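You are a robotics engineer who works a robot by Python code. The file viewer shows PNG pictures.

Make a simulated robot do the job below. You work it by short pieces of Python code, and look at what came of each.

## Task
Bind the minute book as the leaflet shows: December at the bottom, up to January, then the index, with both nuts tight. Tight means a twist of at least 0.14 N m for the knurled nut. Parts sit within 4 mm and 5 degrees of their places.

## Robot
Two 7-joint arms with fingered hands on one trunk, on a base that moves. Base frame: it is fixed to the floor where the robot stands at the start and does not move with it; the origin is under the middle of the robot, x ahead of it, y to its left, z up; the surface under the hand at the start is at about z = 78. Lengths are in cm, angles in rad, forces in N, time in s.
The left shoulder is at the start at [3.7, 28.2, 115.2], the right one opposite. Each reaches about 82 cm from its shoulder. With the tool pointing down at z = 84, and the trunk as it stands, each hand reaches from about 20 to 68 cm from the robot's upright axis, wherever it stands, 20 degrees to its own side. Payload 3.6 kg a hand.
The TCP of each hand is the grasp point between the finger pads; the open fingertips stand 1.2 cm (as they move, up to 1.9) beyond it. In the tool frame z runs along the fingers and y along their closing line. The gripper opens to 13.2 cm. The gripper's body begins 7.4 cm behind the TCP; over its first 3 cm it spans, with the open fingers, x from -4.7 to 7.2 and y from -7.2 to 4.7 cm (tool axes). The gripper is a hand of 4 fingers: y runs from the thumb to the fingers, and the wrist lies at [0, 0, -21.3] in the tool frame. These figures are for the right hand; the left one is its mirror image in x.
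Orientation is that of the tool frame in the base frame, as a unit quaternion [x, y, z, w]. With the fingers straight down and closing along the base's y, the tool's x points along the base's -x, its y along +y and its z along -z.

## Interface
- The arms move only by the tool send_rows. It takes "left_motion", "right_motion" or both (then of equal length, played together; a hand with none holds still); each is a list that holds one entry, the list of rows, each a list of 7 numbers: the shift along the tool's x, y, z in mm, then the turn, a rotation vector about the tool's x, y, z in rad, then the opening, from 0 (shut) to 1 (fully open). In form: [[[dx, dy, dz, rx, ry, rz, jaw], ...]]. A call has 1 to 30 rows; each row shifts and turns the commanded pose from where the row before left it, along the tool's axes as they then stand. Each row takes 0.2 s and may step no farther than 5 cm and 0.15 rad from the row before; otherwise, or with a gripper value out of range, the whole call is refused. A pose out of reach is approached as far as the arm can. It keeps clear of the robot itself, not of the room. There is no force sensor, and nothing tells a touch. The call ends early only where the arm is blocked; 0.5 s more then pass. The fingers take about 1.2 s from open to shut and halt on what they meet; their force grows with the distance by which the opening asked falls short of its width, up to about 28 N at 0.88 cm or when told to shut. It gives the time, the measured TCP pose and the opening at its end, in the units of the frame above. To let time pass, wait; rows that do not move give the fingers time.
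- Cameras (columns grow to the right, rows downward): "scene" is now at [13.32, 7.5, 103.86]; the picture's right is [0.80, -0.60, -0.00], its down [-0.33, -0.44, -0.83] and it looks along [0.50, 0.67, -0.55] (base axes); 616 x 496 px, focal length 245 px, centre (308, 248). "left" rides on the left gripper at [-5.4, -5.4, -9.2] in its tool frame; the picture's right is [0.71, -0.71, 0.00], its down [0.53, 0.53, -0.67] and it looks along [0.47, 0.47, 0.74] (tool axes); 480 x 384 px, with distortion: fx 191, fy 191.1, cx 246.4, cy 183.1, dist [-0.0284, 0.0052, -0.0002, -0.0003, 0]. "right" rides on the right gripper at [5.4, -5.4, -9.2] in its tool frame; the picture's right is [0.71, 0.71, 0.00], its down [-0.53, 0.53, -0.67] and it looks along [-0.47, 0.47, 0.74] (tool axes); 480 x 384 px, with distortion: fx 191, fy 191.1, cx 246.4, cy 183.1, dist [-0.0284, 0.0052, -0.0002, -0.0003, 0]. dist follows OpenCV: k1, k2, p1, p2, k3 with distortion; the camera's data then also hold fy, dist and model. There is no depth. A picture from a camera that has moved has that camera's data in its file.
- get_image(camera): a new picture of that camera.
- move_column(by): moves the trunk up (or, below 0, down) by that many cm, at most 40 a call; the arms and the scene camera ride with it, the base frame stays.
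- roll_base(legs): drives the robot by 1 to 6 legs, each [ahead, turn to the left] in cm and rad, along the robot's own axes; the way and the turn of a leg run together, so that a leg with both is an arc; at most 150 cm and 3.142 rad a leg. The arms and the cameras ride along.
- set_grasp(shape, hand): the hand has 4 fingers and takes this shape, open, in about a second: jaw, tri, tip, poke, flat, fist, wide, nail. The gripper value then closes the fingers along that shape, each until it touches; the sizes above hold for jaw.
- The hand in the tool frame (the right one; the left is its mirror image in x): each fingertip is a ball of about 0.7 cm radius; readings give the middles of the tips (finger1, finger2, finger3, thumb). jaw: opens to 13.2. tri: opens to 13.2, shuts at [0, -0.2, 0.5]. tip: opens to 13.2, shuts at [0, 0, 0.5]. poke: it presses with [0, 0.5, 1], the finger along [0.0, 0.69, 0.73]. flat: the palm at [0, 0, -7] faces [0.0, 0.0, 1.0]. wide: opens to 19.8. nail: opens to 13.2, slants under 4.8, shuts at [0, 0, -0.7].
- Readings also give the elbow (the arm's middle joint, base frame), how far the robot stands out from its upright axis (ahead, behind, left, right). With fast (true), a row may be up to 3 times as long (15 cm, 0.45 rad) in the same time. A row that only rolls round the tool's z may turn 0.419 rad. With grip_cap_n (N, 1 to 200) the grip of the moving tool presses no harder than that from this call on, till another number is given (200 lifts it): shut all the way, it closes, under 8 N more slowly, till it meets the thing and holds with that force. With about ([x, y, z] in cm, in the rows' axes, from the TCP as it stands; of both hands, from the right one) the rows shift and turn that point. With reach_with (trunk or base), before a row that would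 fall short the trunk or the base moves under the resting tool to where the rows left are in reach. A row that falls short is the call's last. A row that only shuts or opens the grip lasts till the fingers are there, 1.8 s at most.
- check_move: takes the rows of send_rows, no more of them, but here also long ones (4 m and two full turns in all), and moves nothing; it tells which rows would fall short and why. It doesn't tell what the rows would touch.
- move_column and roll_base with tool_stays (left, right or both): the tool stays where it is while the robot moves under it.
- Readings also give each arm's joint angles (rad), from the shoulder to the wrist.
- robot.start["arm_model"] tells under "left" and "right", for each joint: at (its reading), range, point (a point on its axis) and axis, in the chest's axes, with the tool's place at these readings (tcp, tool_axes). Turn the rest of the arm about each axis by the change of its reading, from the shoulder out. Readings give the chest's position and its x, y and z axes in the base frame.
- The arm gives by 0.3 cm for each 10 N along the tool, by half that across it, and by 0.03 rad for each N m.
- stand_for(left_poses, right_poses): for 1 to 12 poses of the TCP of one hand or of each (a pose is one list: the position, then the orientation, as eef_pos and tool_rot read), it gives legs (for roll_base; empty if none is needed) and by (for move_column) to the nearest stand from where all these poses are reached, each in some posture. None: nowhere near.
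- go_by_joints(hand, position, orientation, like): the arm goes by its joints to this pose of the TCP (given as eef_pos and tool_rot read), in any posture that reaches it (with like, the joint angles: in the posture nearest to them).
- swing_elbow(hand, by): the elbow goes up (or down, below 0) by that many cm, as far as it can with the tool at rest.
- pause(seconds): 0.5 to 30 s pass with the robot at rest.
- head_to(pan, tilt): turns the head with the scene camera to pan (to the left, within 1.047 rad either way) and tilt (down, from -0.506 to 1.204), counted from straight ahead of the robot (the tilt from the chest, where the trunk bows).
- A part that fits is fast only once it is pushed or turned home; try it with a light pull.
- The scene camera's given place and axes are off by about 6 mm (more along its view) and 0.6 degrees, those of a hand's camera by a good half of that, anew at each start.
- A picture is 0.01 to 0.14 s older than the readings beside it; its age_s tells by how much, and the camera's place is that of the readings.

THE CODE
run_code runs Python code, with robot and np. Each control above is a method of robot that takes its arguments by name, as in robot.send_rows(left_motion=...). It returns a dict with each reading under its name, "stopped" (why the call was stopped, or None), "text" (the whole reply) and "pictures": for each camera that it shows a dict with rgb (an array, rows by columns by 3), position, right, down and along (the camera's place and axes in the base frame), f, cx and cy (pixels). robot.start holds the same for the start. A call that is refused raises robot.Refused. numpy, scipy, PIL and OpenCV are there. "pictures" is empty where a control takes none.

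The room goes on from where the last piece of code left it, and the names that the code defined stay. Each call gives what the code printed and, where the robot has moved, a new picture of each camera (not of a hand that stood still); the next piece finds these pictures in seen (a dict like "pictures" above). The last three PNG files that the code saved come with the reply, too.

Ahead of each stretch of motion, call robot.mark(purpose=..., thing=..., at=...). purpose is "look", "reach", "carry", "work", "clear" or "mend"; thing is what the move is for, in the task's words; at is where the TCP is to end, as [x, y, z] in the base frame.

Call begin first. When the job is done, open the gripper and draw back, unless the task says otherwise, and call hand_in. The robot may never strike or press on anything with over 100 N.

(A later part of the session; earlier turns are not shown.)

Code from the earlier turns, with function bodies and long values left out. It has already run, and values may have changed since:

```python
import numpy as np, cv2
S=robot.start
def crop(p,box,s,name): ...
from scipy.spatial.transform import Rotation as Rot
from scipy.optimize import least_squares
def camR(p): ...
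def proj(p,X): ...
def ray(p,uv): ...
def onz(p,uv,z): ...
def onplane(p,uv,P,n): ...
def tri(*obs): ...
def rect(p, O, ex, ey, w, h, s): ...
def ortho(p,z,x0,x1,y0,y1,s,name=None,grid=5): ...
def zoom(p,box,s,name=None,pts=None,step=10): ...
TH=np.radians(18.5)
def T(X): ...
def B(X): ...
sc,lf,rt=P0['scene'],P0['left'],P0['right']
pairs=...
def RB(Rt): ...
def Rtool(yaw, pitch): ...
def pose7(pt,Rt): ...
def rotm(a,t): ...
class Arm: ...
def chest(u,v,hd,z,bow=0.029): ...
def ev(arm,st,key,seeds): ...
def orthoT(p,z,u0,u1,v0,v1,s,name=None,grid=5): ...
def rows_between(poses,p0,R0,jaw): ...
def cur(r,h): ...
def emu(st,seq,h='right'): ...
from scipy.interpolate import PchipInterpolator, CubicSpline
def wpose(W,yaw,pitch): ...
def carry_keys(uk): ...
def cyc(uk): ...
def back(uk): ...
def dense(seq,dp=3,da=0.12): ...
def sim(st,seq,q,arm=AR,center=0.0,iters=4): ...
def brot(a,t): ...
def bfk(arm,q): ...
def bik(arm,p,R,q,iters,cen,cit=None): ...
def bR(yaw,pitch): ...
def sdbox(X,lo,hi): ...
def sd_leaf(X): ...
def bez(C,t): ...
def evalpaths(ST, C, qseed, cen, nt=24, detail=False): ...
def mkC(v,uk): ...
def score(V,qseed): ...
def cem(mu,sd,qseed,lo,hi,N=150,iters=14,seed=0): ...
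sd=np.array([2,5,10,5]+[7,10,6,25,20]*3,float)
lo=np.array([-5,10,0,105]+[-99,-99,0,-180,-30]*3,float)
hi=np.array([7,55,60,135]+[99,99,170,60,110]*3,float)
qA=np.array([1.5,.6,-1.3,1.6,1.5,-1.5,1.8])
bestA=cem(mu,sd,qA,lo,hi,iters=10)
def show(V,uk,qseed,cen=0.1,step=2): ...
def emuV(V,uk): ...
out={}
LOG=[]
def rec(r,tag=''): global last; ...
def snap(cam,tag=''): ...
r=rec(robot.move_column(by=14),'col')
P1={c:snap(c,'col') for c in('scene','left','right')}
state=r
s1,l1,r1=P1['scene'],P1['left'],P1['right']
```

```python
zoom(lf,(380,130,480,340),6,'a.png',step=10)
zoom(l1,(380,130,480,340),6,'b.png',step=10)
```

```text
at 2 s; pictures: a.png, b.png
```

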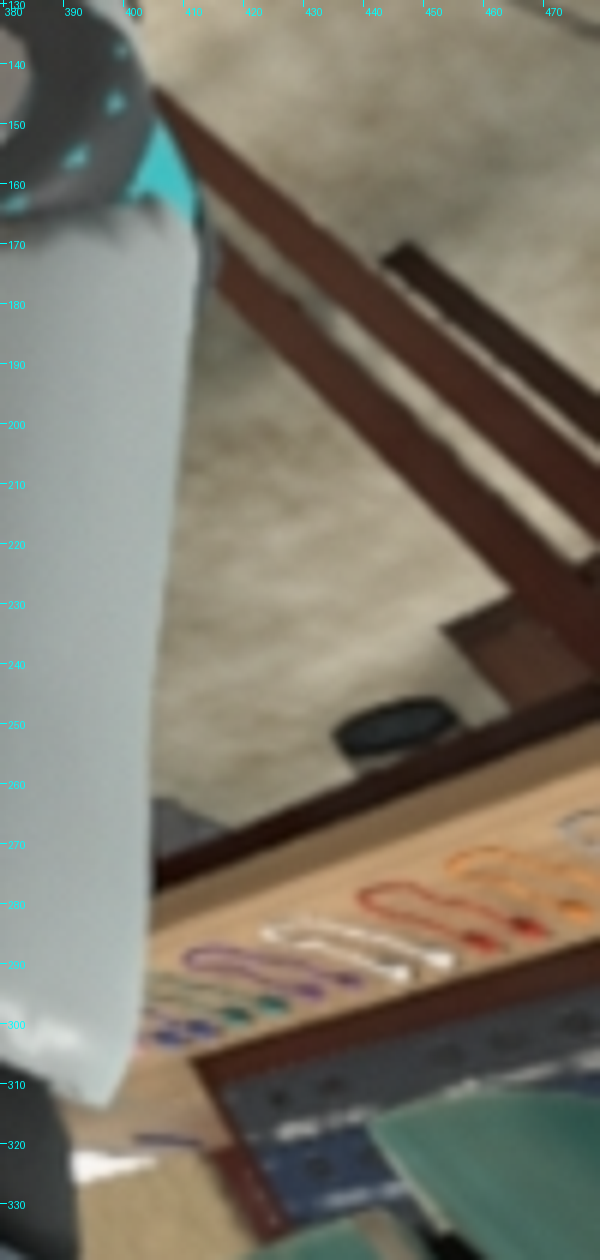

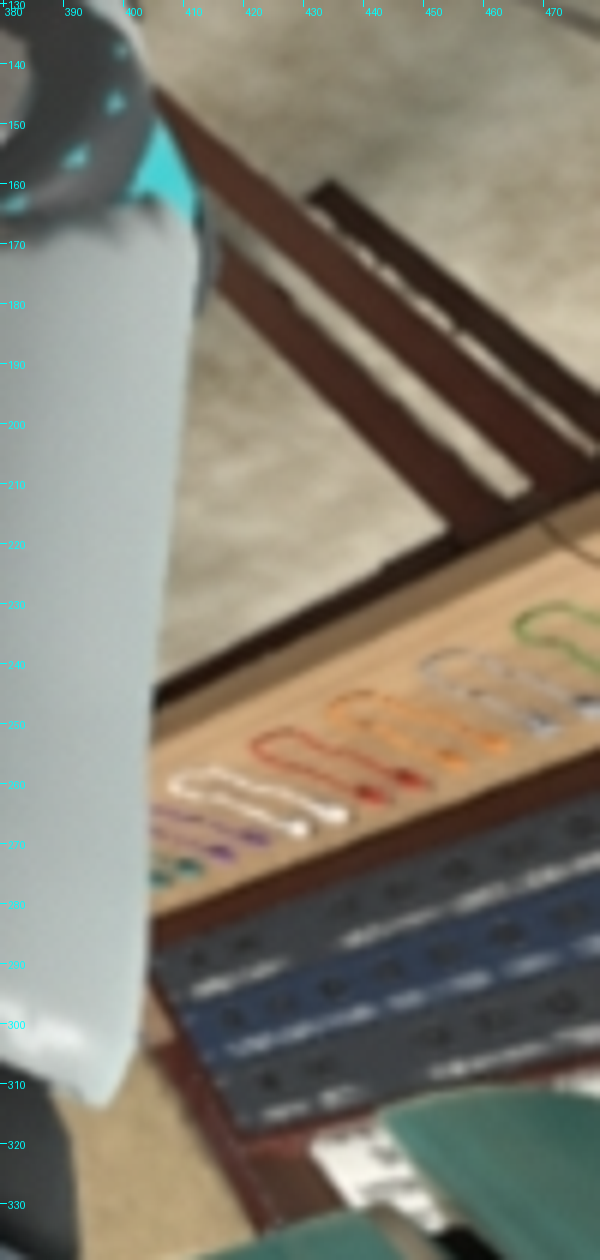

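```python
print(T(tri((lf,(459.5,286)),(l1,(441,261.5)))[0]),T(tri((lf,(445.5,291.5)),(l1,(428.5,267.5)))[0]),T(tri((lf,(411,306)),(l1,(403,288)))[0]))
robot.mark(purpose='look',thing='floor and table leg before driving',at=list(state['right_eef_pos']))
state=rec(robot.head_to(pan=0.1,tilt=1.2),'head')
s2=snap('scene','head')
print({k:v for k,v in s2.items() if k!='rgb'})
```

```text
[-116.38   70.33   76.65] [-116.29   78.4    77.16] [-171.95  127.83   66.33]
{'position': array([ 13.37,   0.6 , 113.25]), 'right': array([ 0.1 , -0.99,  0.  ]), 'down': array([-0.93, -0.09, -0.36]), 'along': array([ 0.36,  0.04, -0.93]), 'f': 245.1, 'cx': 308.0, 'cy': 248.0, 'age_s': 0.02}
at 4 s; pictures: scene
```

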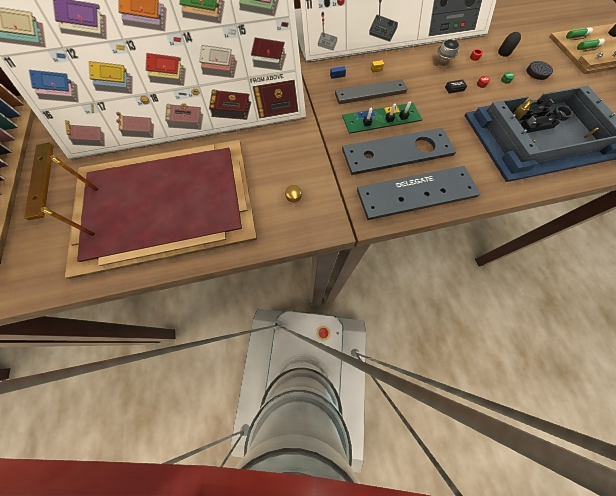

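```python
for z in (5,10,15): print(z,onz(s2,[(254,310),(366,320),(232,462),(363,470)],z).tolist().__repr__()[:0],onz(s2,[(254,310),(366,320),(232,462),(363,470)],z)[:,:2].ravel())
print('legs',T(onz(s2,[(175,338),(175,329),(313,306),(322,307),(478,265),(10,378)],0)))
orthoT(s2,0,-40,70,-70,90,8,'a.png',10)
```

```text
5  [ 24.18  25.11  24.9  -23.02 -28.46  23.39 -26.03 -22.78]
10  [ 23.68  23.98  24.37 -21.93 -26.53  22.34 -24.21 -21.7 ]
15  [ 23.18  22.85  23.83 -20.84 -24.59  21.29 -22.39 -20.62]
legs [[ 27.49  52.18   0.  ]
 [ 31.27  52.07   0.  ]
 [ 27.61  -9.32   0.  ]
 [ 26.28 -13.2    0.  ]
 [ 29.03 -91.4    0.  ]
 [ 26.68 118.79   0.  ]]
at 4 s; pictures: a.png
```

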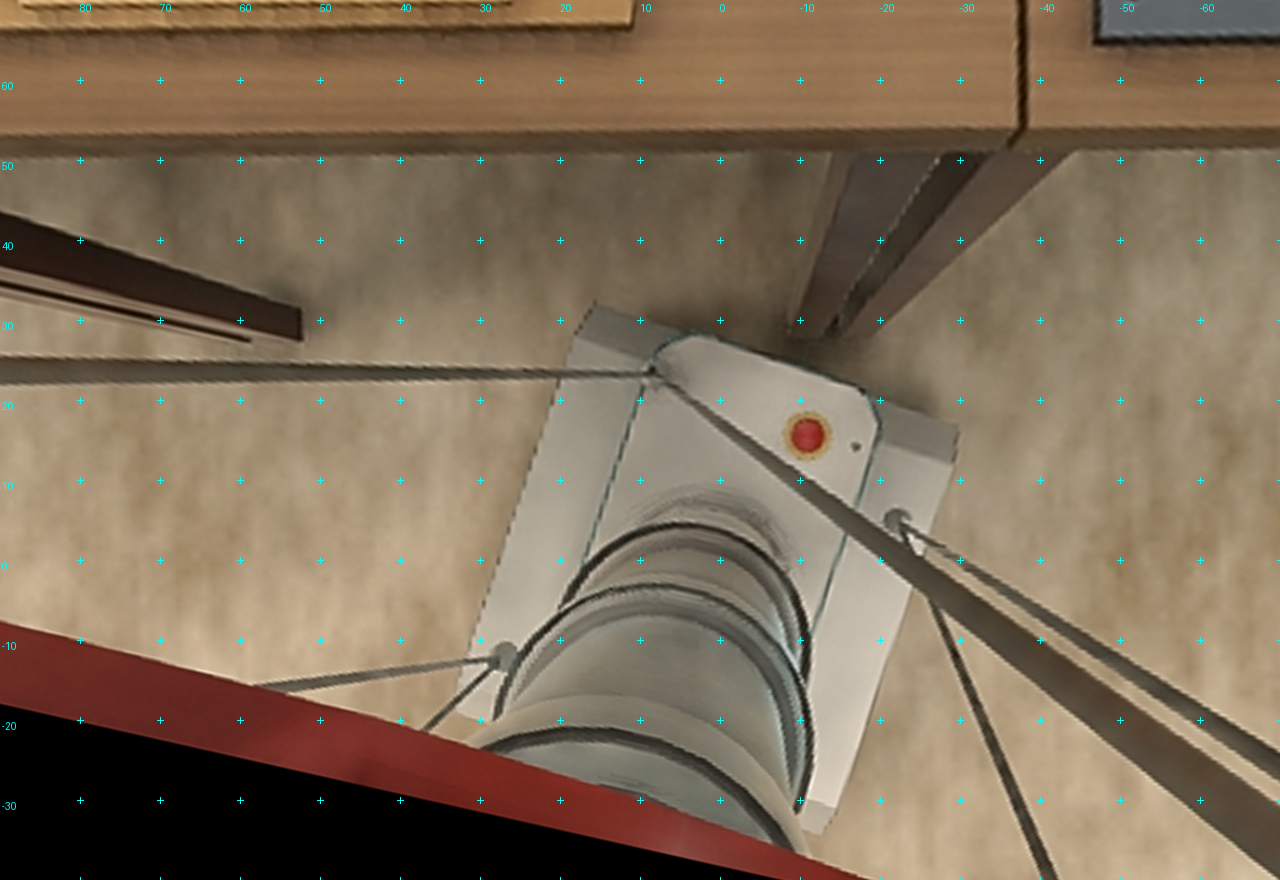

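```python
def sd_lamp(X):
    r=np.hypot(X[...,0]-72.6,X[...,1]-74.2)
    a=np.hypot(np.maximum(r-13,0),np.maximum(X[...,2]-101,0));b=np.hypot(np.maximum(r-5,0),np.maximum(X[...,2]-114,0))
    return np.minimum(a,b)
_sdl=sd_leaf
def sd_leaf(X): return np.minimum(_sdl(X),sd_lamp(X)-2)
def baseclear(u,v,hd):
    u,v,hd=np.broadcast_arrays(u,v,hd);c,s=np.cos(np.radians(hd)),np.sin(np.radians(hd));o=np.full(u.shape,99.)
    for a in (26.3,31):
        for b in (-17.5,-13,-9,51.3,55,59.5):
            x=(a-u)*c+(b-v)*s;y=-(a-u)*s+(b-v)*c
            d=np.stack([np.abs(x)-25,np.abs(y)-22.7],-1);o=np.minimum(o,np.linalg.norm(np.maximum(d,0),axis=-1)+np.minimum(d.max(-1),0))
    return o
_score=score
def score(V,qseed): return _score(V,qseed)-np.maximum(3-baseclear(V[:,0],V[:,1],V[:,2]),0)*.4
lo2,hi2=lo.copy(),hi.copy();hi2[3]=lo2[3]=128.9
m=(bestA[0]+out[125][0])/2
best=cem(m,sd*.6,qA,lo2,hi2,iters=16);print(best[:2],baseclear(*best[0][:3]))
for uk in(31,49,67):show(best[0],uk,qA,step=0 if uk!=67 else 2);print(emuV(best[0],uk))
```

```text
(array([  6.96,  27.99,  36.15, 128.9 ,  50.18,  43.21, 144.6 , -67.51,  -9.53,  83.37,  63.37, 144.2 , -10.65, 106.96,  54.37,  -6.9 ,  96.99, -94.3 , 106.07]), np.float64(0.6892402655297644)) 4.365969714088223
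marg,err,clr,L,q2 [0.28 0.   3.03 5.8  0.98]
every row is in reach
marg,err,clr,L,q2 [0.27 0.   3.03 5.74 1.05]
every row is in reach
marg,err,clr,L,q2 [0.25 0.   3.03 6.06 1.04]
[ 67.  47. 119.   0.   0.] [ 1.35  0.54 -1.34  0.9   1.52 -1.37  1.25] [ 55.  21. 125.] [12.5]
[ 67.  47. 135.   0.   0.] [ 1.58  0.66 -1.27  0.99  1.64 -1.63  1.29] [ 56.  20. 134.] [24.]
[ 66.  47. 143. -10.  -0.] [ 1.71  0.68 -1.26  0.97  1.7  -1.75  1.46] [ 55.  20. 138.] [3.2]
[ 66.  47. 143. -25.   6.] [ 1.7   0.69 -1.23  0.99  1.79 -1.74  1.75] [ 56.  20. 138.] [3.]
[ 67.  46. 142. -33.  18.] [ 1.66  0.67 -1.17  0.97  1.93 -1.68  1.91] [ 56.  20. 136.] [3.5]
[ 67.  45. 140. -39.  34.] [ 1.56  0.69 -1.06  1.03  2.07 -1.55  2.01] [ 57.  19. 134.] [6.]
[ 68.  42. 136. -43.  51.] [ 1.39  0.76 -0.94  1.2   2.19 -1.36  2.08] [ 58.  15. 130.] [10.7]
[ 67.  37. 131. -49.  66.] [ 1.15  0.86 -0.8   1.45  2.29 -1.13  2.09] [ 58.  10. 125.] [14.7]
[ 65.  29. 124. -55.  79.] [ 0.82  0.97 -0.63  1.72  2.39 -0.92  2.  ] [ 56.   2. 119.] [12.]
[ 61.  20. 117. -63.  88.] [ 0.37  1.04 -0.4   1.93  2.49 -0.79  1.8 ] [ 50.  -7. 114.] [8.3]
[ 57.   9. 110. -73.  93.] [-0.13  0.98 -0.14  2.03  2.56 -0.83  1.53] [ 40. -15. 111.] [6.2]
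[ 51.  -1. 103. -81.  94.] [-0.52  0.84  0.05  1.98  2.59 -1.01  1.27] [ 29. -19. 111.] [5.8]
[ 45. -10.  98. -88.  91.] [-0.75  0.71  0.14  1.83  2.56 -1.19  1.07] [ 22. -20. 112.] [5.9]
[ 39. -16.  95. -90.  85.] [-0.88  0.64  0.16  1.73  2.48 -1.29  0.94] [ 17. -20. 114.] [3.4]
[ 39. -16.  86. -90.  80.] [-0.67  0.56  0.05  1.34  2.36 -1.35  0.79] [ 20. -16. 108.] [12.]
every row is in reach
at 4 s; pictures: scene
```

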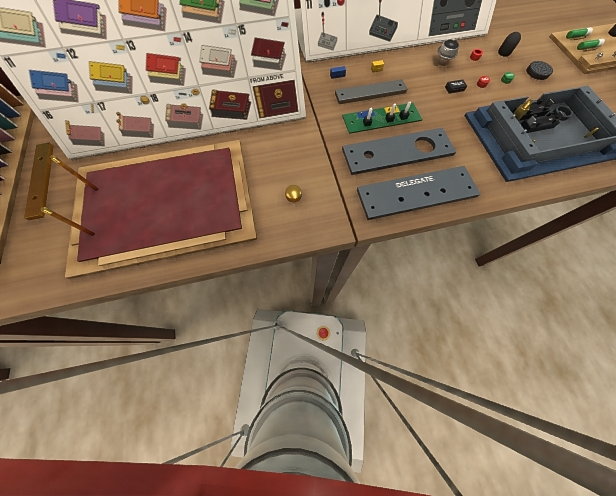

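```python
def drive(s0,legs,n=12):
    u,v,h=s0;out=[]
    for a,t in legs:
        for i in range(n):
            hm=h+t/n/2;u+=a/n*np.cos(hm);v+=a/n*np.sin(hm);h+=t/n;out.append((u,v,h))
    return np.array(out)
def robotT(r):
    x,y,h=r['robot x, y, heading'];p=T([x,y,0]);return np.array([p[0],p[1],h-TH])
s0=robotT(state);tgt=np.array([6.7,29,np.radians(34)]);print(s0)
def res(x):
    legs=[(x[0],x[1]),(x[2],x[3]),(x[4],x[5])];P=drive(s0,legs);c=baseclear(P[:,0],P[:,1],np.degrees(P[:,2]))
    return np.r_[(P[-1]-tgt)*[30,30,900],np.maximum(3.8-c,0)*10,np.sqrt(np.abs(x)*[.1,3,.1,3,.1,3]+1e-3)]
sols=[]
for x0 in ([-12,.3,0,1.3,35,-.7],[-15,0,10,1.5,25,-.6],[-20,1,20,.5,20,-.6],[-25,-.6,5,1.6,25,-.1]):
    o=least_squares(res,np.array(x0,float));legs=o.x.reshape(3,2);P=drive(s0,legs);print(legs.ravel(),o.cost,baseclear(P[:,0],P[:,1],np.degrees(P[:,2])).min(),P[-1],P[:,0].min());sols.append(legs)
```

```text
[-0.2   0.09 -0.33]
[-25.21   0.     0.     0.92  37.09   0.  ] 4.795266889733617 3.7276630258827907 [ 6.69 29.    0.59] -24.052131316380187
[-25.19  -0.    -0.01   0.92  37.09  -0.  ] 4.796200431413118 3.727806835861628 [ 6.69 29.    0.59] -24.05073846453514
[-17.95   1.42  27.36   0.    14.56  -0.5 ] 6.168844093394471 3.7277277402114777 [ 6.69 29.    0.59] -15.50288950300255
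[-25.22  -0.     0.03   0.92  37.07  -0.  ] 4.797104192963783 3.7278757853201974 [ 6.69 29.    0.59] -24.061134005015788
at 4 s; pictures: none, as the robot has not moved
```

```python
robot.mark(purpose='reach',thing='December board in the rack',at=list(B([34,51.7,121.7])))
state=rec(robot.roll_base(legs=[[-25.2,0],[0,0.92],[37.0,0]]),'roll');print(state['stopped'],robotT(state),np.degrees(robotT(state)[2]))
state=rec(robot.head_to(pan=-0.8,tilt=0.72),'head');print(state['text'])
P2={c:snap(c,'stand') for c in('scene','left','right')}
```

```text
None [ 7.72 26.41  0.59] 34.040229813496495
t: 12.4
left_eef_pos: [-14.51, 76.78, 121.39]
left_tool_rot: [-0.441, 0.897, 0.0, 0.0]
left_width: 13.2
left_shape: jaw
left_fingertips: [[-7.27, -0.01, 0.54], [-0.06, 7.27, 0.51], [7.34, 0.0, 0.5], [0.02, -7.35, 0.54]]
left_joint angles: [0.625, 1.642, -0.173, 2.171, -1.229, 1.847, -0.764]
left_elbow: [-41.32, 71.04, 134.26]
right_eef_pos: [17.29, 57.57, 121.76]
right_tool_rot: [-0.442, 0.897, -0.001, -0.001]
right_width: 13.18
right_shape: jaw
right_fingertips: [[7.23, -0.07, 0.56], [-0.05, 7.2, 0.46], [-7.16, -0.01, 0.44], [-0.02, -7.28, 0.52]]
right_joint angles: [1.573, 0.225, -0.848, 1.609, 1.564, -1.995, 0.103]
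right_elbow: [38.36, 41.1, 131.36]
trunk travel left (down, up): [-56.5, 11.0]
robot x, y, heading: [-1.06, 27.5, 0.916]
stands out: [43.3, 26.1, 65.2, 34.7]
chest position: [-1.2, 27.49, 128.85]
chest axes: [[0.6098, 0.7926, -0.0038], [-0.7926, 0.6098, 0.0], [0.0023, 0.0031, 1.0]]
head pan, tilt: [-0.799, 0.723]
at 12 s; pictures: scene, right, left
```

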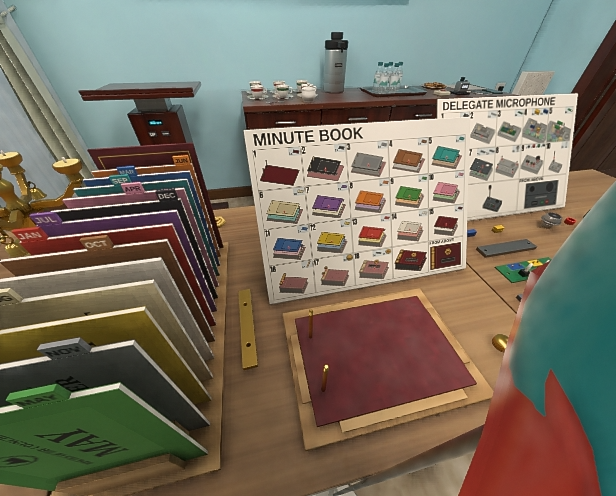

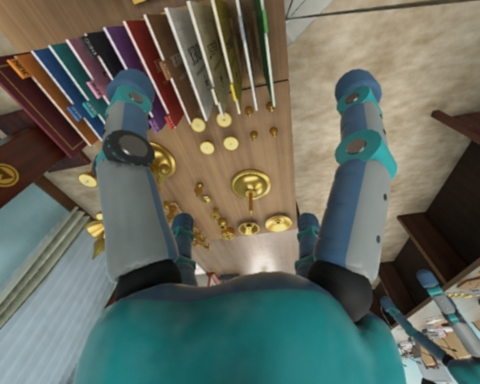

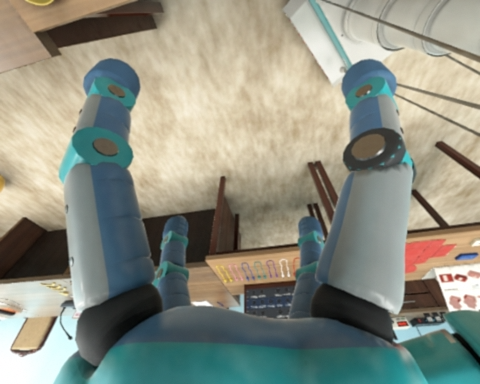

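```python
s3,r2=P2['scene'],P2['right']
zoom(s3,(225,275,505,460),5.5,'a.png')
zoom(s3,(0,135,240,496),4,'b.png')
zoom(r2,(0,0,300,170),5,'c.png')
```

```text
at 12 s; pictures: a.png, b.png, c.png
```

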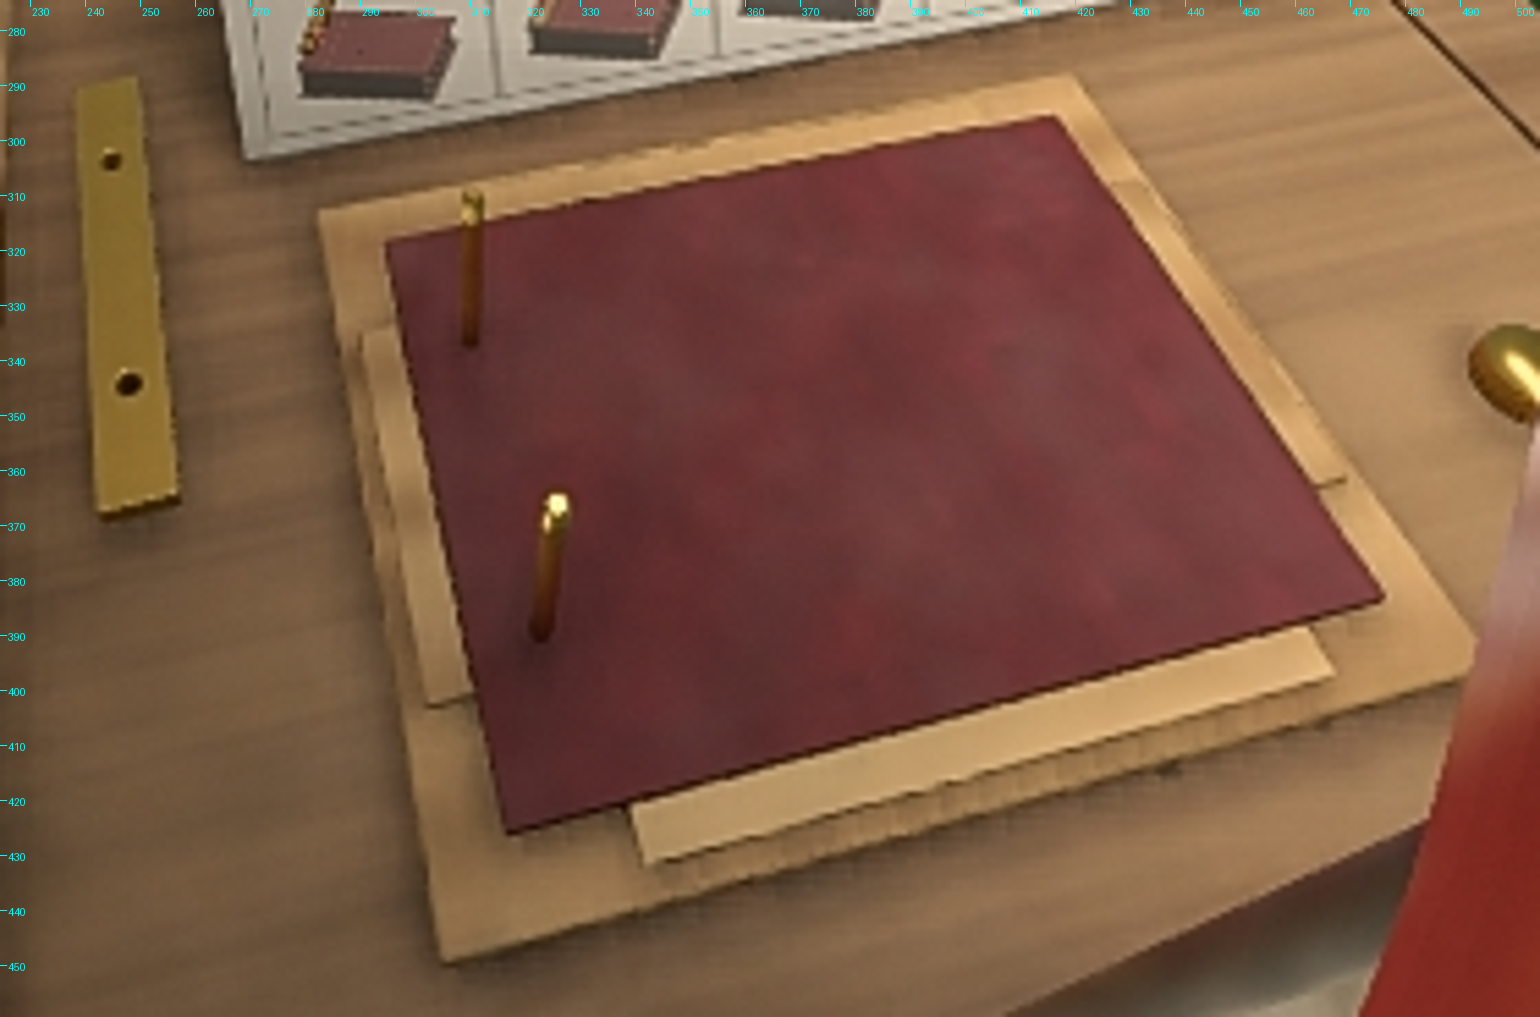

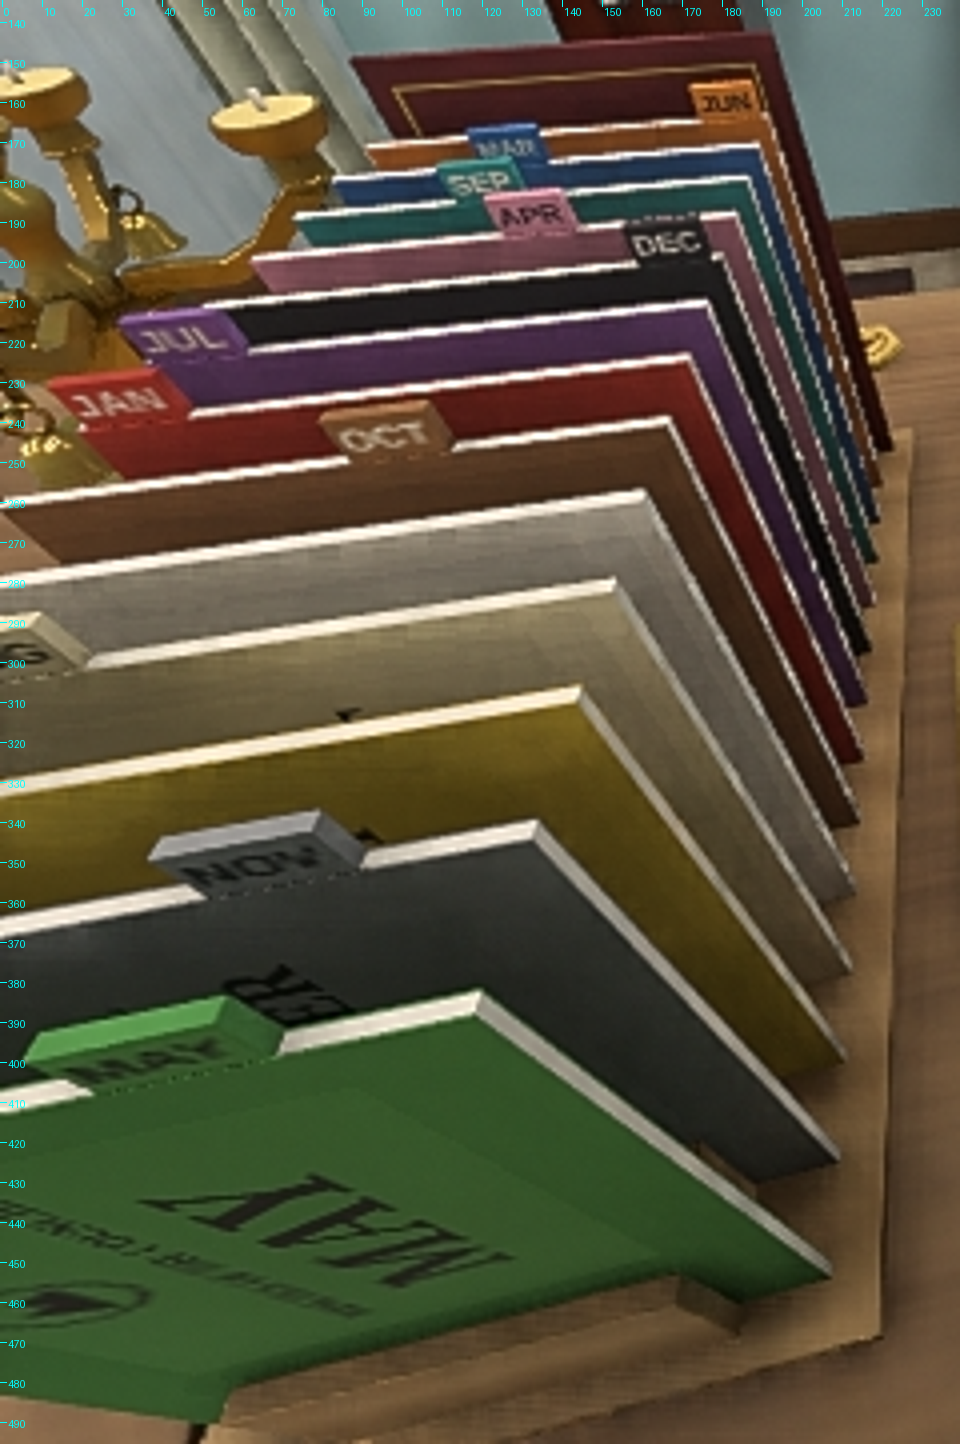

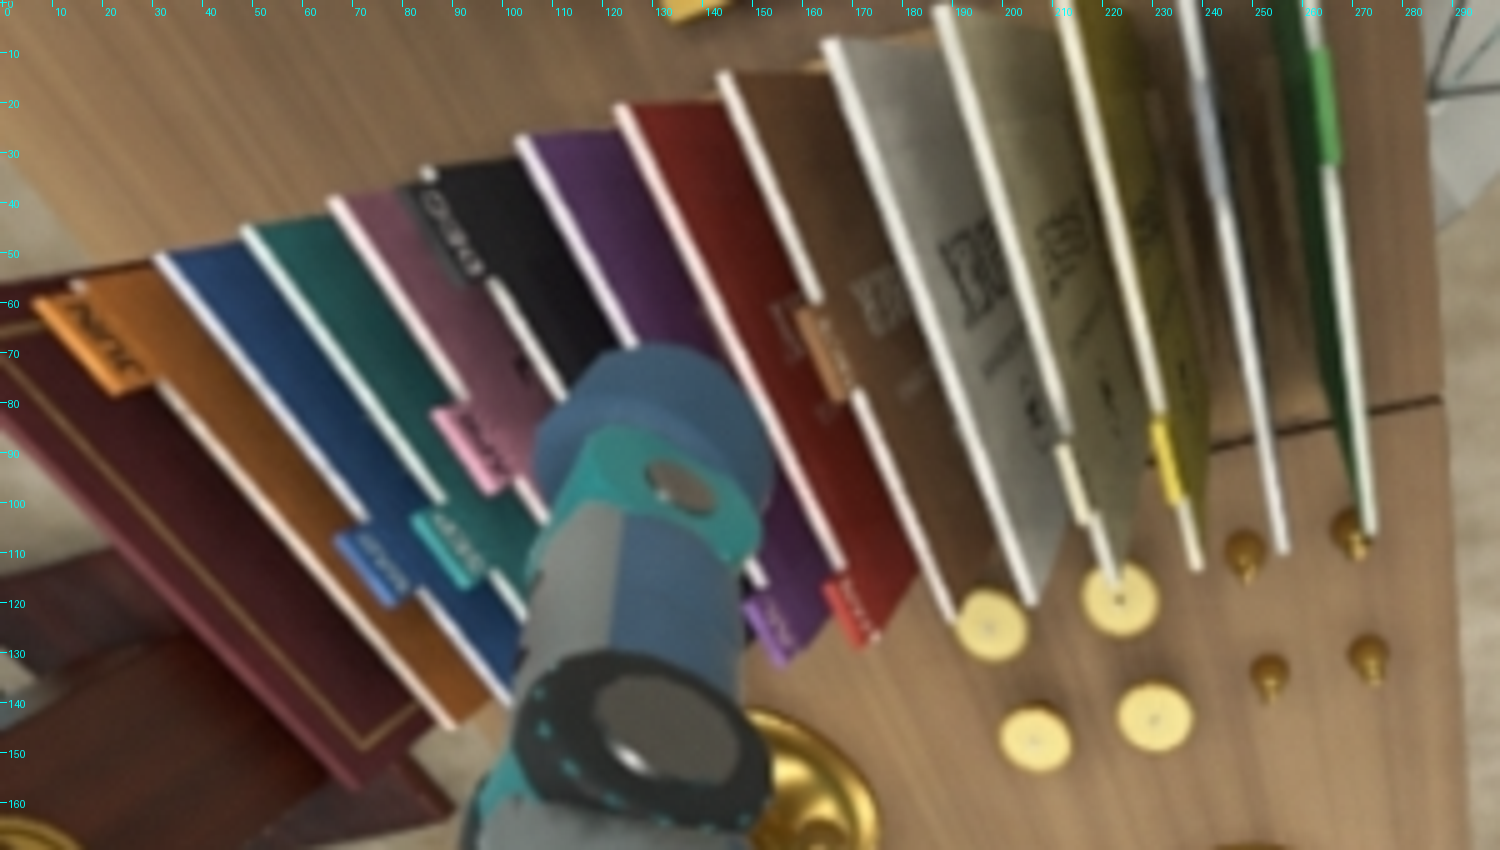

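```python
MOUNT={'scene':np.zeros(6),'left':np.zeros(6),'right':np.zeros(6)}
RT=Rot.from_euler('z',-TH).as_matrix()
def cal(p,cam,m=None,extra=None):
    # camera in TABLE frame with mount correction
    m=MOUNT[cam] if m is None else m
    if extra is not None:m=m+extra
    R=RT@camR(p);pos=RT@np.asarray(p['position'])+R@m[3:];R=R@Rot.from_rotvec(m[:3]).as_matrix()
    q=dict(p);q.update(position=pos,right=R[:,0],down=R[:,1],along=R[:,2]);return q
V={'sc':(sc,'scene'),'s1':(s1,'scene'),'s2':(s2,'scene'),'s3':(s3,'scene'),'lf':(lf,'left'),'l1':(l1,'left'),'rt':(rt,'right'),'r1':(r1,'right'),'r2':(r2,'right')}
OBS=[]
nm={'green tr':'tr0','green tl':'tl0','grey tr':'tr1','yel tr':'tr2','cream tr':'tr3','white tr':'tr4','brown tr':'tr5','red tr':'tr6'}
for k,(a,b) in pairs.items():
    OBS+=[('sc',nm.get(k,k),a),('lf',nm.get(k,k),b)]
def add(v,d): 
    for k,a in d.items():OBS.append((v,k,a))
add('s3',{'cover bl':(294.5,318.1),'cover br':(416.7,295.2),'cover fr':(476.7,383),'cover fl':(316.7,425.6),'jig bl':(282.1,312.9),'jig br':(419.2,287.6),'jig fl':(304.9,449.8),'strip hole2':(244.9,303.6),'strip hole1':(248,344.3),'post2 foot':(310,336.5),'post1 foot':(322.7,389.6),'post2 tip':(310.3,309.6),'post1 tip':(326,364.9),'leaflet bl':(269,303.6),'tl13':(87,149.5),'green br':(207,453)})
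add('s3',{f'tr{i}':a for i,a in enumerate([(119.5,384.5),(133.5,341.8),(144.5,307.8),(153,280.5),(160.3,258),(166.5,239.8),(171.8,223.8),(176.3,210.3),(180,198.5),(183.8,188.3),(186.5,179),(189,171),(191.3,163.5),(192.5,142.8)])})
add('r2',{'tr3':(187.5,.5),'tr4':(165.1,7.1),'tr5':(143.9,13.9),'tr6':(123.3,20.3),'tr7':(103.5,26.5),'tr8':(84.9,33.1),'tr9':(66.1,39.1),'tr10':(48.5,44.9),'tr11':(31.1,50.3),'tr12':(14.7,56.1),'tl0':(273.7,106.1),'tl1':(256.3,110.1),'tl2':(239.1,113.5),'tl4':(206.1,120.5),'tl5':(190.1,124.1),'tl12':(90.5,145.1),'tl13':(71.1,157.1)})
f5=lambda X,Y,x0,y0,s:(X/s+x0-.5,Y/s+y0-.5)
add('l1',{k:f5(*a,0,0,5) for k,a in {'tr0':(1364,802),'tr1':(1303,783),'tr2':(1233,752),'tr3':(1160,720),'tr4':(1082,690),'tr5':(1001,655),'tr6':(915,622),'tr7':(828,586),'tr8':(733,549),'tr12':(308,376),'tr13':(110,323),'tl13':(232,787),'tl0':(1206,1028),'tl1':(1152,1013),'tl4':(968,962),'tl5':(904,940),'strip hole2':(988,298),'strip hole1':(1151,376),'cover bl':(1166,152),'jig bl':(1108,178),'leaflet bl':(1033,199),'post2 tip':(1272,168)}.items()})
add('s1',{k:f5(*a,70,90,5.5) for k,a in {'tr0':(561,750),'tl0':(295,630),'tr1':(656,711),'tl1':(386,602),'tr2':(738,675),'tr3':(812,642),'tr4':(887,612),'tr5':(951,585),'tr6':(1010,560),'tr7':(1065,537),'tr13':(1324,383),'tl13':(1068,341),'strip hole1':(1077,1116),'strip hole2':(1191,1010),'cover bl':(1273,1149),'post2 tip':(1254,1087),'post1 tip':(1098,1238),'leaflet bl':(1262,1058)}.items()})
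add('lf',{'strip hole1':(225.3,92.7)})
add('sc',{k:f5(*a,200,200,4) for k,a in {'cover br':(948,376),'cover fr':(824,758),'jig br':(1011,376),'jig fr':(880,892)}.items()})
add('rt',{k:f5(*a,0,0,3) for k,a in {'cover br':(786,443),'cover fr':(908,246),'jig br':(753,451),'jig fr':(902,197),'jig fl':(1202,387)}.items()})
add('s2',{'cover bl':(84.5,168.5),'cover br':(229.5,148.5),'cover fr':(241.5,227),'cover fl':(76.5,261),'jig br':(238,141.5),'jig fr':(256.5,238),'jig fl':(65,276.5)})
def runBA(OBS,V,verbose=True):
    names=sorted({k for _,k,_ in OBS if sum(k==k2 for _,k2,_ in OBS)>1});ob=[o for o in OBS if o[1] in names];vs=list(V)
    X0=np.array([tri(*[(cal(*V[v]),a) for v,k2,a in ob if k2==k])[0] for k in names])
    cams=['scene','left','right']
    def un(x): return dict(zip(cams,x[:18].reshape(3,6))),dict(zip(vs,x[18:18+6*len(vs)].reshape(-1,6))),x[18+6*len(vs):].reshape(-1,3)
    idx={v:([names.index(k) for v2,k,a in ob if v2==v],np.array([a for v2,k,a in ob if v2==v])) for v in vs}
    def res(x):
        M,E,X=un(x);r=[]
        for v in vs:
            if len(idx[v][0]):r.append(((proj(cal(*V[v],m=M[V[v][1]],extra=E[v]),X[idx[v][0]])-idx[v][1])/.4).ravel())
        r+=[M['scene']/[.008,.008,.008,.4,.4,.7],M['left']/[.005,.005,.005,.25,.25,.4],M['right']/[.005,.005,.005,.25,.25,.4]]
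        r+=[E[v]/[.0012,.0012,.0012,.04,.04,.04] for v in vs]
        return np.concatenate(r)
    o=least_squares(res,np.r_[np.concatenate([MOUNT[c] for c in cams]),np.zeros(6*len(vs)),X0.ravel()],loss='soft_l1',f_scale=1.5,x_scale='jac')
    M,E,X=un(o.x);C=np.linalg.inv(o.jac.T@o.jac);sd=np.sqrt(np.diag(C))
    for i,c in enumerate(cams):print(c,M[c][:3]*1000,M[c][3:],'sd',sd[6*i:6*i+3]*1000,sd[6*i+3:6*i+6])
    for v in vs:
        if len(idx[v][0]):
            e=proj(cal(*V[v],m=M[V[v][1]],extra=E[v]),X[idx[v][0]])-idx[v][1];print(v,'rms',np.sqrt((e**2).mean()).round(2),E[v][:3]*1000,E[v][3:],[(names[i],ee.round(1)) for i,ee in zip(idx[v][0],e) if np.abs(ee).max()>1.2])
    return M,E,dict(zip(names,X))
M,E,PT=runBA(OBS,V);MOUNT.update(M)
for k in PT:print(k,PT[k])
```

```text
scene [ 2.6   4.88 -6.6 ] [ 0.22 -0.11  0.65] sd [2.09 1.98 1.78] [0.09 0.15 0.13]
left [-12.68   1.78  -2.46] [ 0.45 -0.34  0.39] sd [2.88 2.81 2.15] [0.12 0.14 0.18]
right [-1.64  2.19 -1.42] [ 0.04  0.07 -0.61] sd [3.61 2.36 2.33] [0.11 0.15 0.18]
sc rms 0.3 [ 0.36  0.05 -0.43] [ 0.02  0.02 -0.01] []
s1 rms 0.41 [-0.57 -0.07 -0.79] [-0.02  0.    0.03] [('post2 tip', array([-0. , -1.3])), ('post1 tip', array([ 0. , -1.4]))]
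s2 rms 0.97 [ 0.21  0.38 -0.43] [ 0.   -0.   -0.01] [('cover bl', array([0.4, 2.8])), ('jig br', array([ 1.1, -1.6]))]
s3 rms 0.2 [ 0.04 -0.24  2.34] [-0.   -0.02 -0.  ] []
lf rms 0.23 [-1.22  1.15  0.45] [0.04 0.02 0.02] []
l1 rms 0.31 [ 0.68 -0.99 -0.6 ] [-0.03 -0.02 -0.01] []
rt rms 0.26 [ 0.09  0.24 -0.12] [ 0.   -0.   -0.01] []
r2 rms 0.08 [-0.18 -0.11  0.04] [-0.    0.    0.01] []
cover bl [46.49 25.67 79.76]
cover br [46.82  2.29 79.4 ]
cover fl [30.87 25.5  79.4 ]
cover fr [31.21  2.07 79.32]
green br [31.02 38.81 79.06]
jig bl [48.37 27.61 79.07]
jig br [48.72  0.49 78.97]
jig fl [28.99 27.39 78.8 ]
jig fr [29.29  0.2  78.83]
leaflet bl [50.9  29.67 79.02]
post1 foot [34.72 23.74 79.64]
post1 tip [34.79 23.67 86.95]
post2 foot [42.73 23.81 79.63]
post2 tip [42.7  23.8  86.95]
rack fr [29.42 37.24 78.78]
strip fr [40.17 32.49 78.82]
strip hole1 [43.63 33.67 79.18]
strip hole2 [51.57 34.04 79.25]
tl0 [30.73 53.59 99.89]
tl1 [33.61 53.68 99.89]
tl13 [ 68.64  54.55 102.41]
tl4 [ 42.35  53.7  100.21]
tl5 [ 45.28  53.79 100.12]
tr0 [ 31.01  38.67 100.02]
tr1 [ 33.89  38.71 100.01]
tr10 [ 60.1   39.11 100.02]
tr11 [ 63.    39.15 100.03]
tr12 [ 65.87  39.23 100.08]
tr13 [ 68.63  38.64 102.5 ]
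tr2 [ 36.76  38.74 100.05]
tr3 [ 39.68  38.81 100.05]
tr4 [ 42.61  38.84 100.07]
tr5 [ 45.51  38.88 100.06]
tr6 [ 48.38  38.91 100.09]
tr7 [ 51.28  38.94 100.1 ]
tr8 [ 54.21  39.04 100.06]
tr9 [57.24 39.06 99.96]
at 12 s; pictures: none, as the robot has not moved
```

```python
TH=np.radians(19.35);RT=Rot.from_euler('z',-TH).as_matrix()
OBS=[o for o in OBS if not(o[0]=='s2' and o[1] in('cover bl','jig br')) and not(o[0]=='s1' and 'tip' in o[1])]
M,E,PT=runBA(OBS,V);MOUNT.update(M)
for k in PT:print(k,PT[k])
R45=Rot.from_euler('z',-45,degrees=True).as_matrix()
def meas(r=None,h='right'):
    r=state if r is None else r
    return RT@np.array(r[h+'_eef_pos'],float),RT@Rot.from_quat(r[h+'_tool_rot']).as_matrix()
CMD={h:meas(state,h) for h in('left','right')};JAW={'left':1.0,'right':1.0}
def mark(purpose,thing,p): robot.mark(purpose=purpose,thing=thing,at=[float(a) for a in B(p)])
def timed(path,vmax=3.6,wmax=0.115,ease=True,nmin=1):
    # path: dense list of (p,R[,jaw]); resample into rows with eased ends
    P=np.array([a[0] for a in path],float);Rs=Rot.from_matrix(np.array([a[1] for a in path]))
    ds=np.maximum(np.linalg.norm(np.diff(P,axis=0),axis=1)/vmax,(Rs[:-1].inv()*Rs[1:]).magnitude()/wmax)+1e-9
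    s=np.r_[0,np.cumsum(ds)];L=s[-1]
    if ease and L>1.2:
        n=max(nmin,int(np.ceil(L+1.0)));w=np.ones(n);w[0]=w[-1]=.5
        if n>5:n+=1;w=np.ones(n);w[0]=w[-1]=.33;w[1]=w[-2]=.7
    else: n=max(nmin,int(np.ceil(L)));w=np.ones(n)
    t=np.cumsum(w)/w.sum()*L;t[-1]=L
    from scipy.spatial.transform import Slerp
    RR=Slerp(s,Rs)(np.clip(t,0,L)).as_matrix();PP=np.stack([np.interp(t,s,P[:,i]) for i in range(3)],1)
    return list(zip(PP,RR))
def spline(keys,n=80):
    # smooth curve through key poses
    from scipy.spatial.transform import RotationSpline
    P=np.array([k[0] for k in keys],float);Rs=Rot.from_matrix(np.array([k[1] for k in keys]))
    d=np.linalg.norm(np.diff(P,axis=0),axis=1)+(Rs[:-1].inv()*Rs[1:]).magnitude()*15+1e-6;s=np.r_[0,np.cumsum(d)];t=np.linspace(0,s[-1],n)
    rv=(Rs[0].inv()*Rs).as_rotvec()
    return list(zip(PchipInterpolator(s,P)(t),(Rs[0]*Rot.from_rotvec(PchipInterpolator(s,rv)(t))).as_matrix()))
def mkrows(poses,jaw,h):
    j=np.linspace(JAW[h],jaw,min(len(poses),7)+1)[1:].tolist()+[jaw]*len(poses) if np.isscalar(jaw) else list(jaw)
    return rows_between(poses,*CMD[h],j[:len(poses)])
def check(poses,h='right'):
    k=int(np.ceil(len(poses)/29));ps=poses[k-1::k]+([poses[-1]] if len(poses)%k else [])
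    return robot.check_move(**{h+'_motion':[mkrows(ps,JAW[h],h)]})['text'].split('\n')[0]
def send(poses,jaw=None,h='right',quiet=False,**kw):
    global state
    rows=mkrows(poses,JAW[h] if jaw is None else jaw,h)
    for i in range(0,len(rows),30):
        state=rec(robot.send_rows(**{h+'_motion':[rows[i:i+30]]},**kw),'rows');j=min(i+30,len(rows))-1
        CMD[h]=(np.array(poses[j][0],float),poses[j][1]);JAW[h]=rows[j][6]
        if state['stopped']:print('STOPPED',state['stopped'],state['text'][:400]);CMD[h]=meas(state,h);return False
    p,R=meas(state,h)
    if not quiet:print(f"t={state['t']} n={len(rows)} at",p,'dp',p-CMD[h][0],'drot(mrad)',1000*Rot.from_matrix(R@CMD[h][1].T).as_rotvec(),'w',state[h+'_width'],'q',state[h+'_joint angles'],'chest',state['chest position'][2])
    return True
def RK(yaw,pitch): return Rtool(yaw,pitch)@R45
print(robotT(state),CMD['right'])
uk,vk=PT['tr8'][0],PT['tr8'][1]+7.42
app=timed(spline([CMD['right'],([48,48,115],RK(12,0)),([uk,vk,106],RK(0,0))]));print(len(app),check(app))
```

```text
scene [ 1.44  3.86 -6.42] [ 0.22 -0.14  0.65] sd [2.02 1.98 1.76] [0.09 0.15 0.13]
left [-13.2    2.28  -2.42] [ 0.44 -0.33  0.42] sd [2.9  2.79 2.14] [0.12 0.14 0.18]
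right [-2.06  3.5  -1.28] [ 0.02  0.08 -0.61] sd [3.64 2.33 2.31] [0.11 0.15 0.18]
sc rms 0.26 [ 0.43  0.25 -0.57] [ 0.02 -0.    0.  ] []
s1 rms 0.24 [-0.72  0.16 -0.26] [-0.01  0.01  0.01] []
s2 rms 0.38 [ 0.38 -0.21 -0.46] [ 0.   -0.   -0.01] []
s3 rms 0.19 [-0.09 -0.12  1.43] [-0.01 -0.01  0.  ] []
lf rms 0.23 [-1.31  1.22  0.51] [0.04 0.02 0.02] []
l1 rms 0.32 [ 0.74 -1.02 -0.66] [-0.03 -0.02 -0.01] []
rt rms 0.26 [ 0.1   0.11 -0.1 ] [ 0.   -0.   -0.01] []
r2 rms 0.07 [-0.22  0.07  0.03] [-0.    0.    0.01] []
cover bl [46.86 25.03 79.56]
cover br [46.86  1.65 79.4 ]
cover fl [31.23 25.08 79.45]
cover fr [31.24  1.65 79.34]
green br [31.56 38.37 79.07]
jig bl [48.75 26.93 79.06]
jig br [48.81 -0.24 78.93]
jig fl [29.37 26.99 78.85]
jig fr [29.29 -0.2  78.85]
leaflet bl [51.32 28.96 78.99]
post1 foot [35.05 23.26 79.65]
post1 tip [35.14 23.19 87.  ]
post2 foot [43.05 23.22 79.64]
post2 tip [43.03 23.2  87.  ]
rack fr [29.94 36.83 78.79]
strip fr [40.62 31.93 78.83]
strip hole1 [44.1  33.06 79.14]
strip hole2 [52.05 33.32 79.22]
tl0 [31.5  53.16 99.9 ]
tl1 [34.38 53.21 99.88]
tl13 [ 69.45  53.6  102.36]
tl4 [ 43.12  53.11 100.19]
tl5 [ 46.05  53.16 100.1 ]
tr0 [ 31.57  38.23 100.02]
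tr1 [ 34.45  38.23 100.01]
tr10 [60.66 38.27 99.99]
tr11 [ 63.57  38.26 100.  ]
tr12 [ 66.45  38.3  100.04]
tr13 [ 69.22  37.69 102.44]
tr2 [ 37.32  38.22 100.05]
tr3 [ 40.24  38.25 100.05]
tr4 [ 43.17  38.23 100.07]
tr5 [ 46.07  38.24 100.05]
tr6 [ 48.94  38.23 100.08]
tr7 [ 51.84  38.22 100.08]
tr8 [ 54.77  38.28 100.03]
tr9 [57.8  38.26 99.93]
[ 8.11 26.3   0.58] (array([ 35.39,  48.59, 121.76]), array([[-0.84, -0.55, -0.  ],
       [-0.55,  0.84, -0.  ],
       [ 0.  , -0.  , -1.  ]]))
16 every row is in reach
at 12 s; pictures: scene
```

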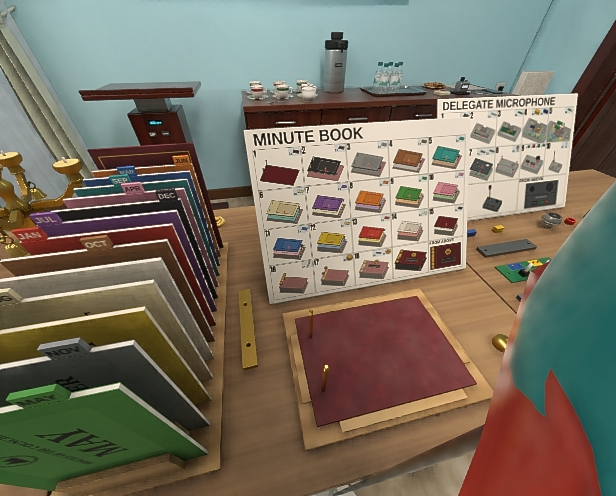

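```python
app=timed(spline([CMD['right'],([47,47,115.5],RK(32,0)),([uk,vk,105.5],RK(0,0))]))
mark('reach','December board',[uk,vk,97.5])
send(app,jaw=2.6/13.2)
print(state['right_fingertips'])
A1={c:snap(c,'above8') for c in('scene','right')}
zoom(A1['scene'],(0,20,240,260),5,'a.png');zoom(A1['right'],(0,0,480,384),3,'b.png',step=20)
```

```text
t=15.6 n=14 at [ 54.85  45.63 105.35] dp [ 0.08 -0.06 -0.15] drot(mrad) [-3.82 -2.32 -3.97] w 2.7 q [1.435, 0.564, -1.283, 1.412, 1.525, -1.527, 0.918] chest 128.16
[[1.95, -0.02, 0.5], [-0.1, 1.97, 0.53], [-1.88, 0.0, 0.49], [0.06, -1.96, 0.49]]
at 16 s; pictures: scene, right, a.png, b.png
```

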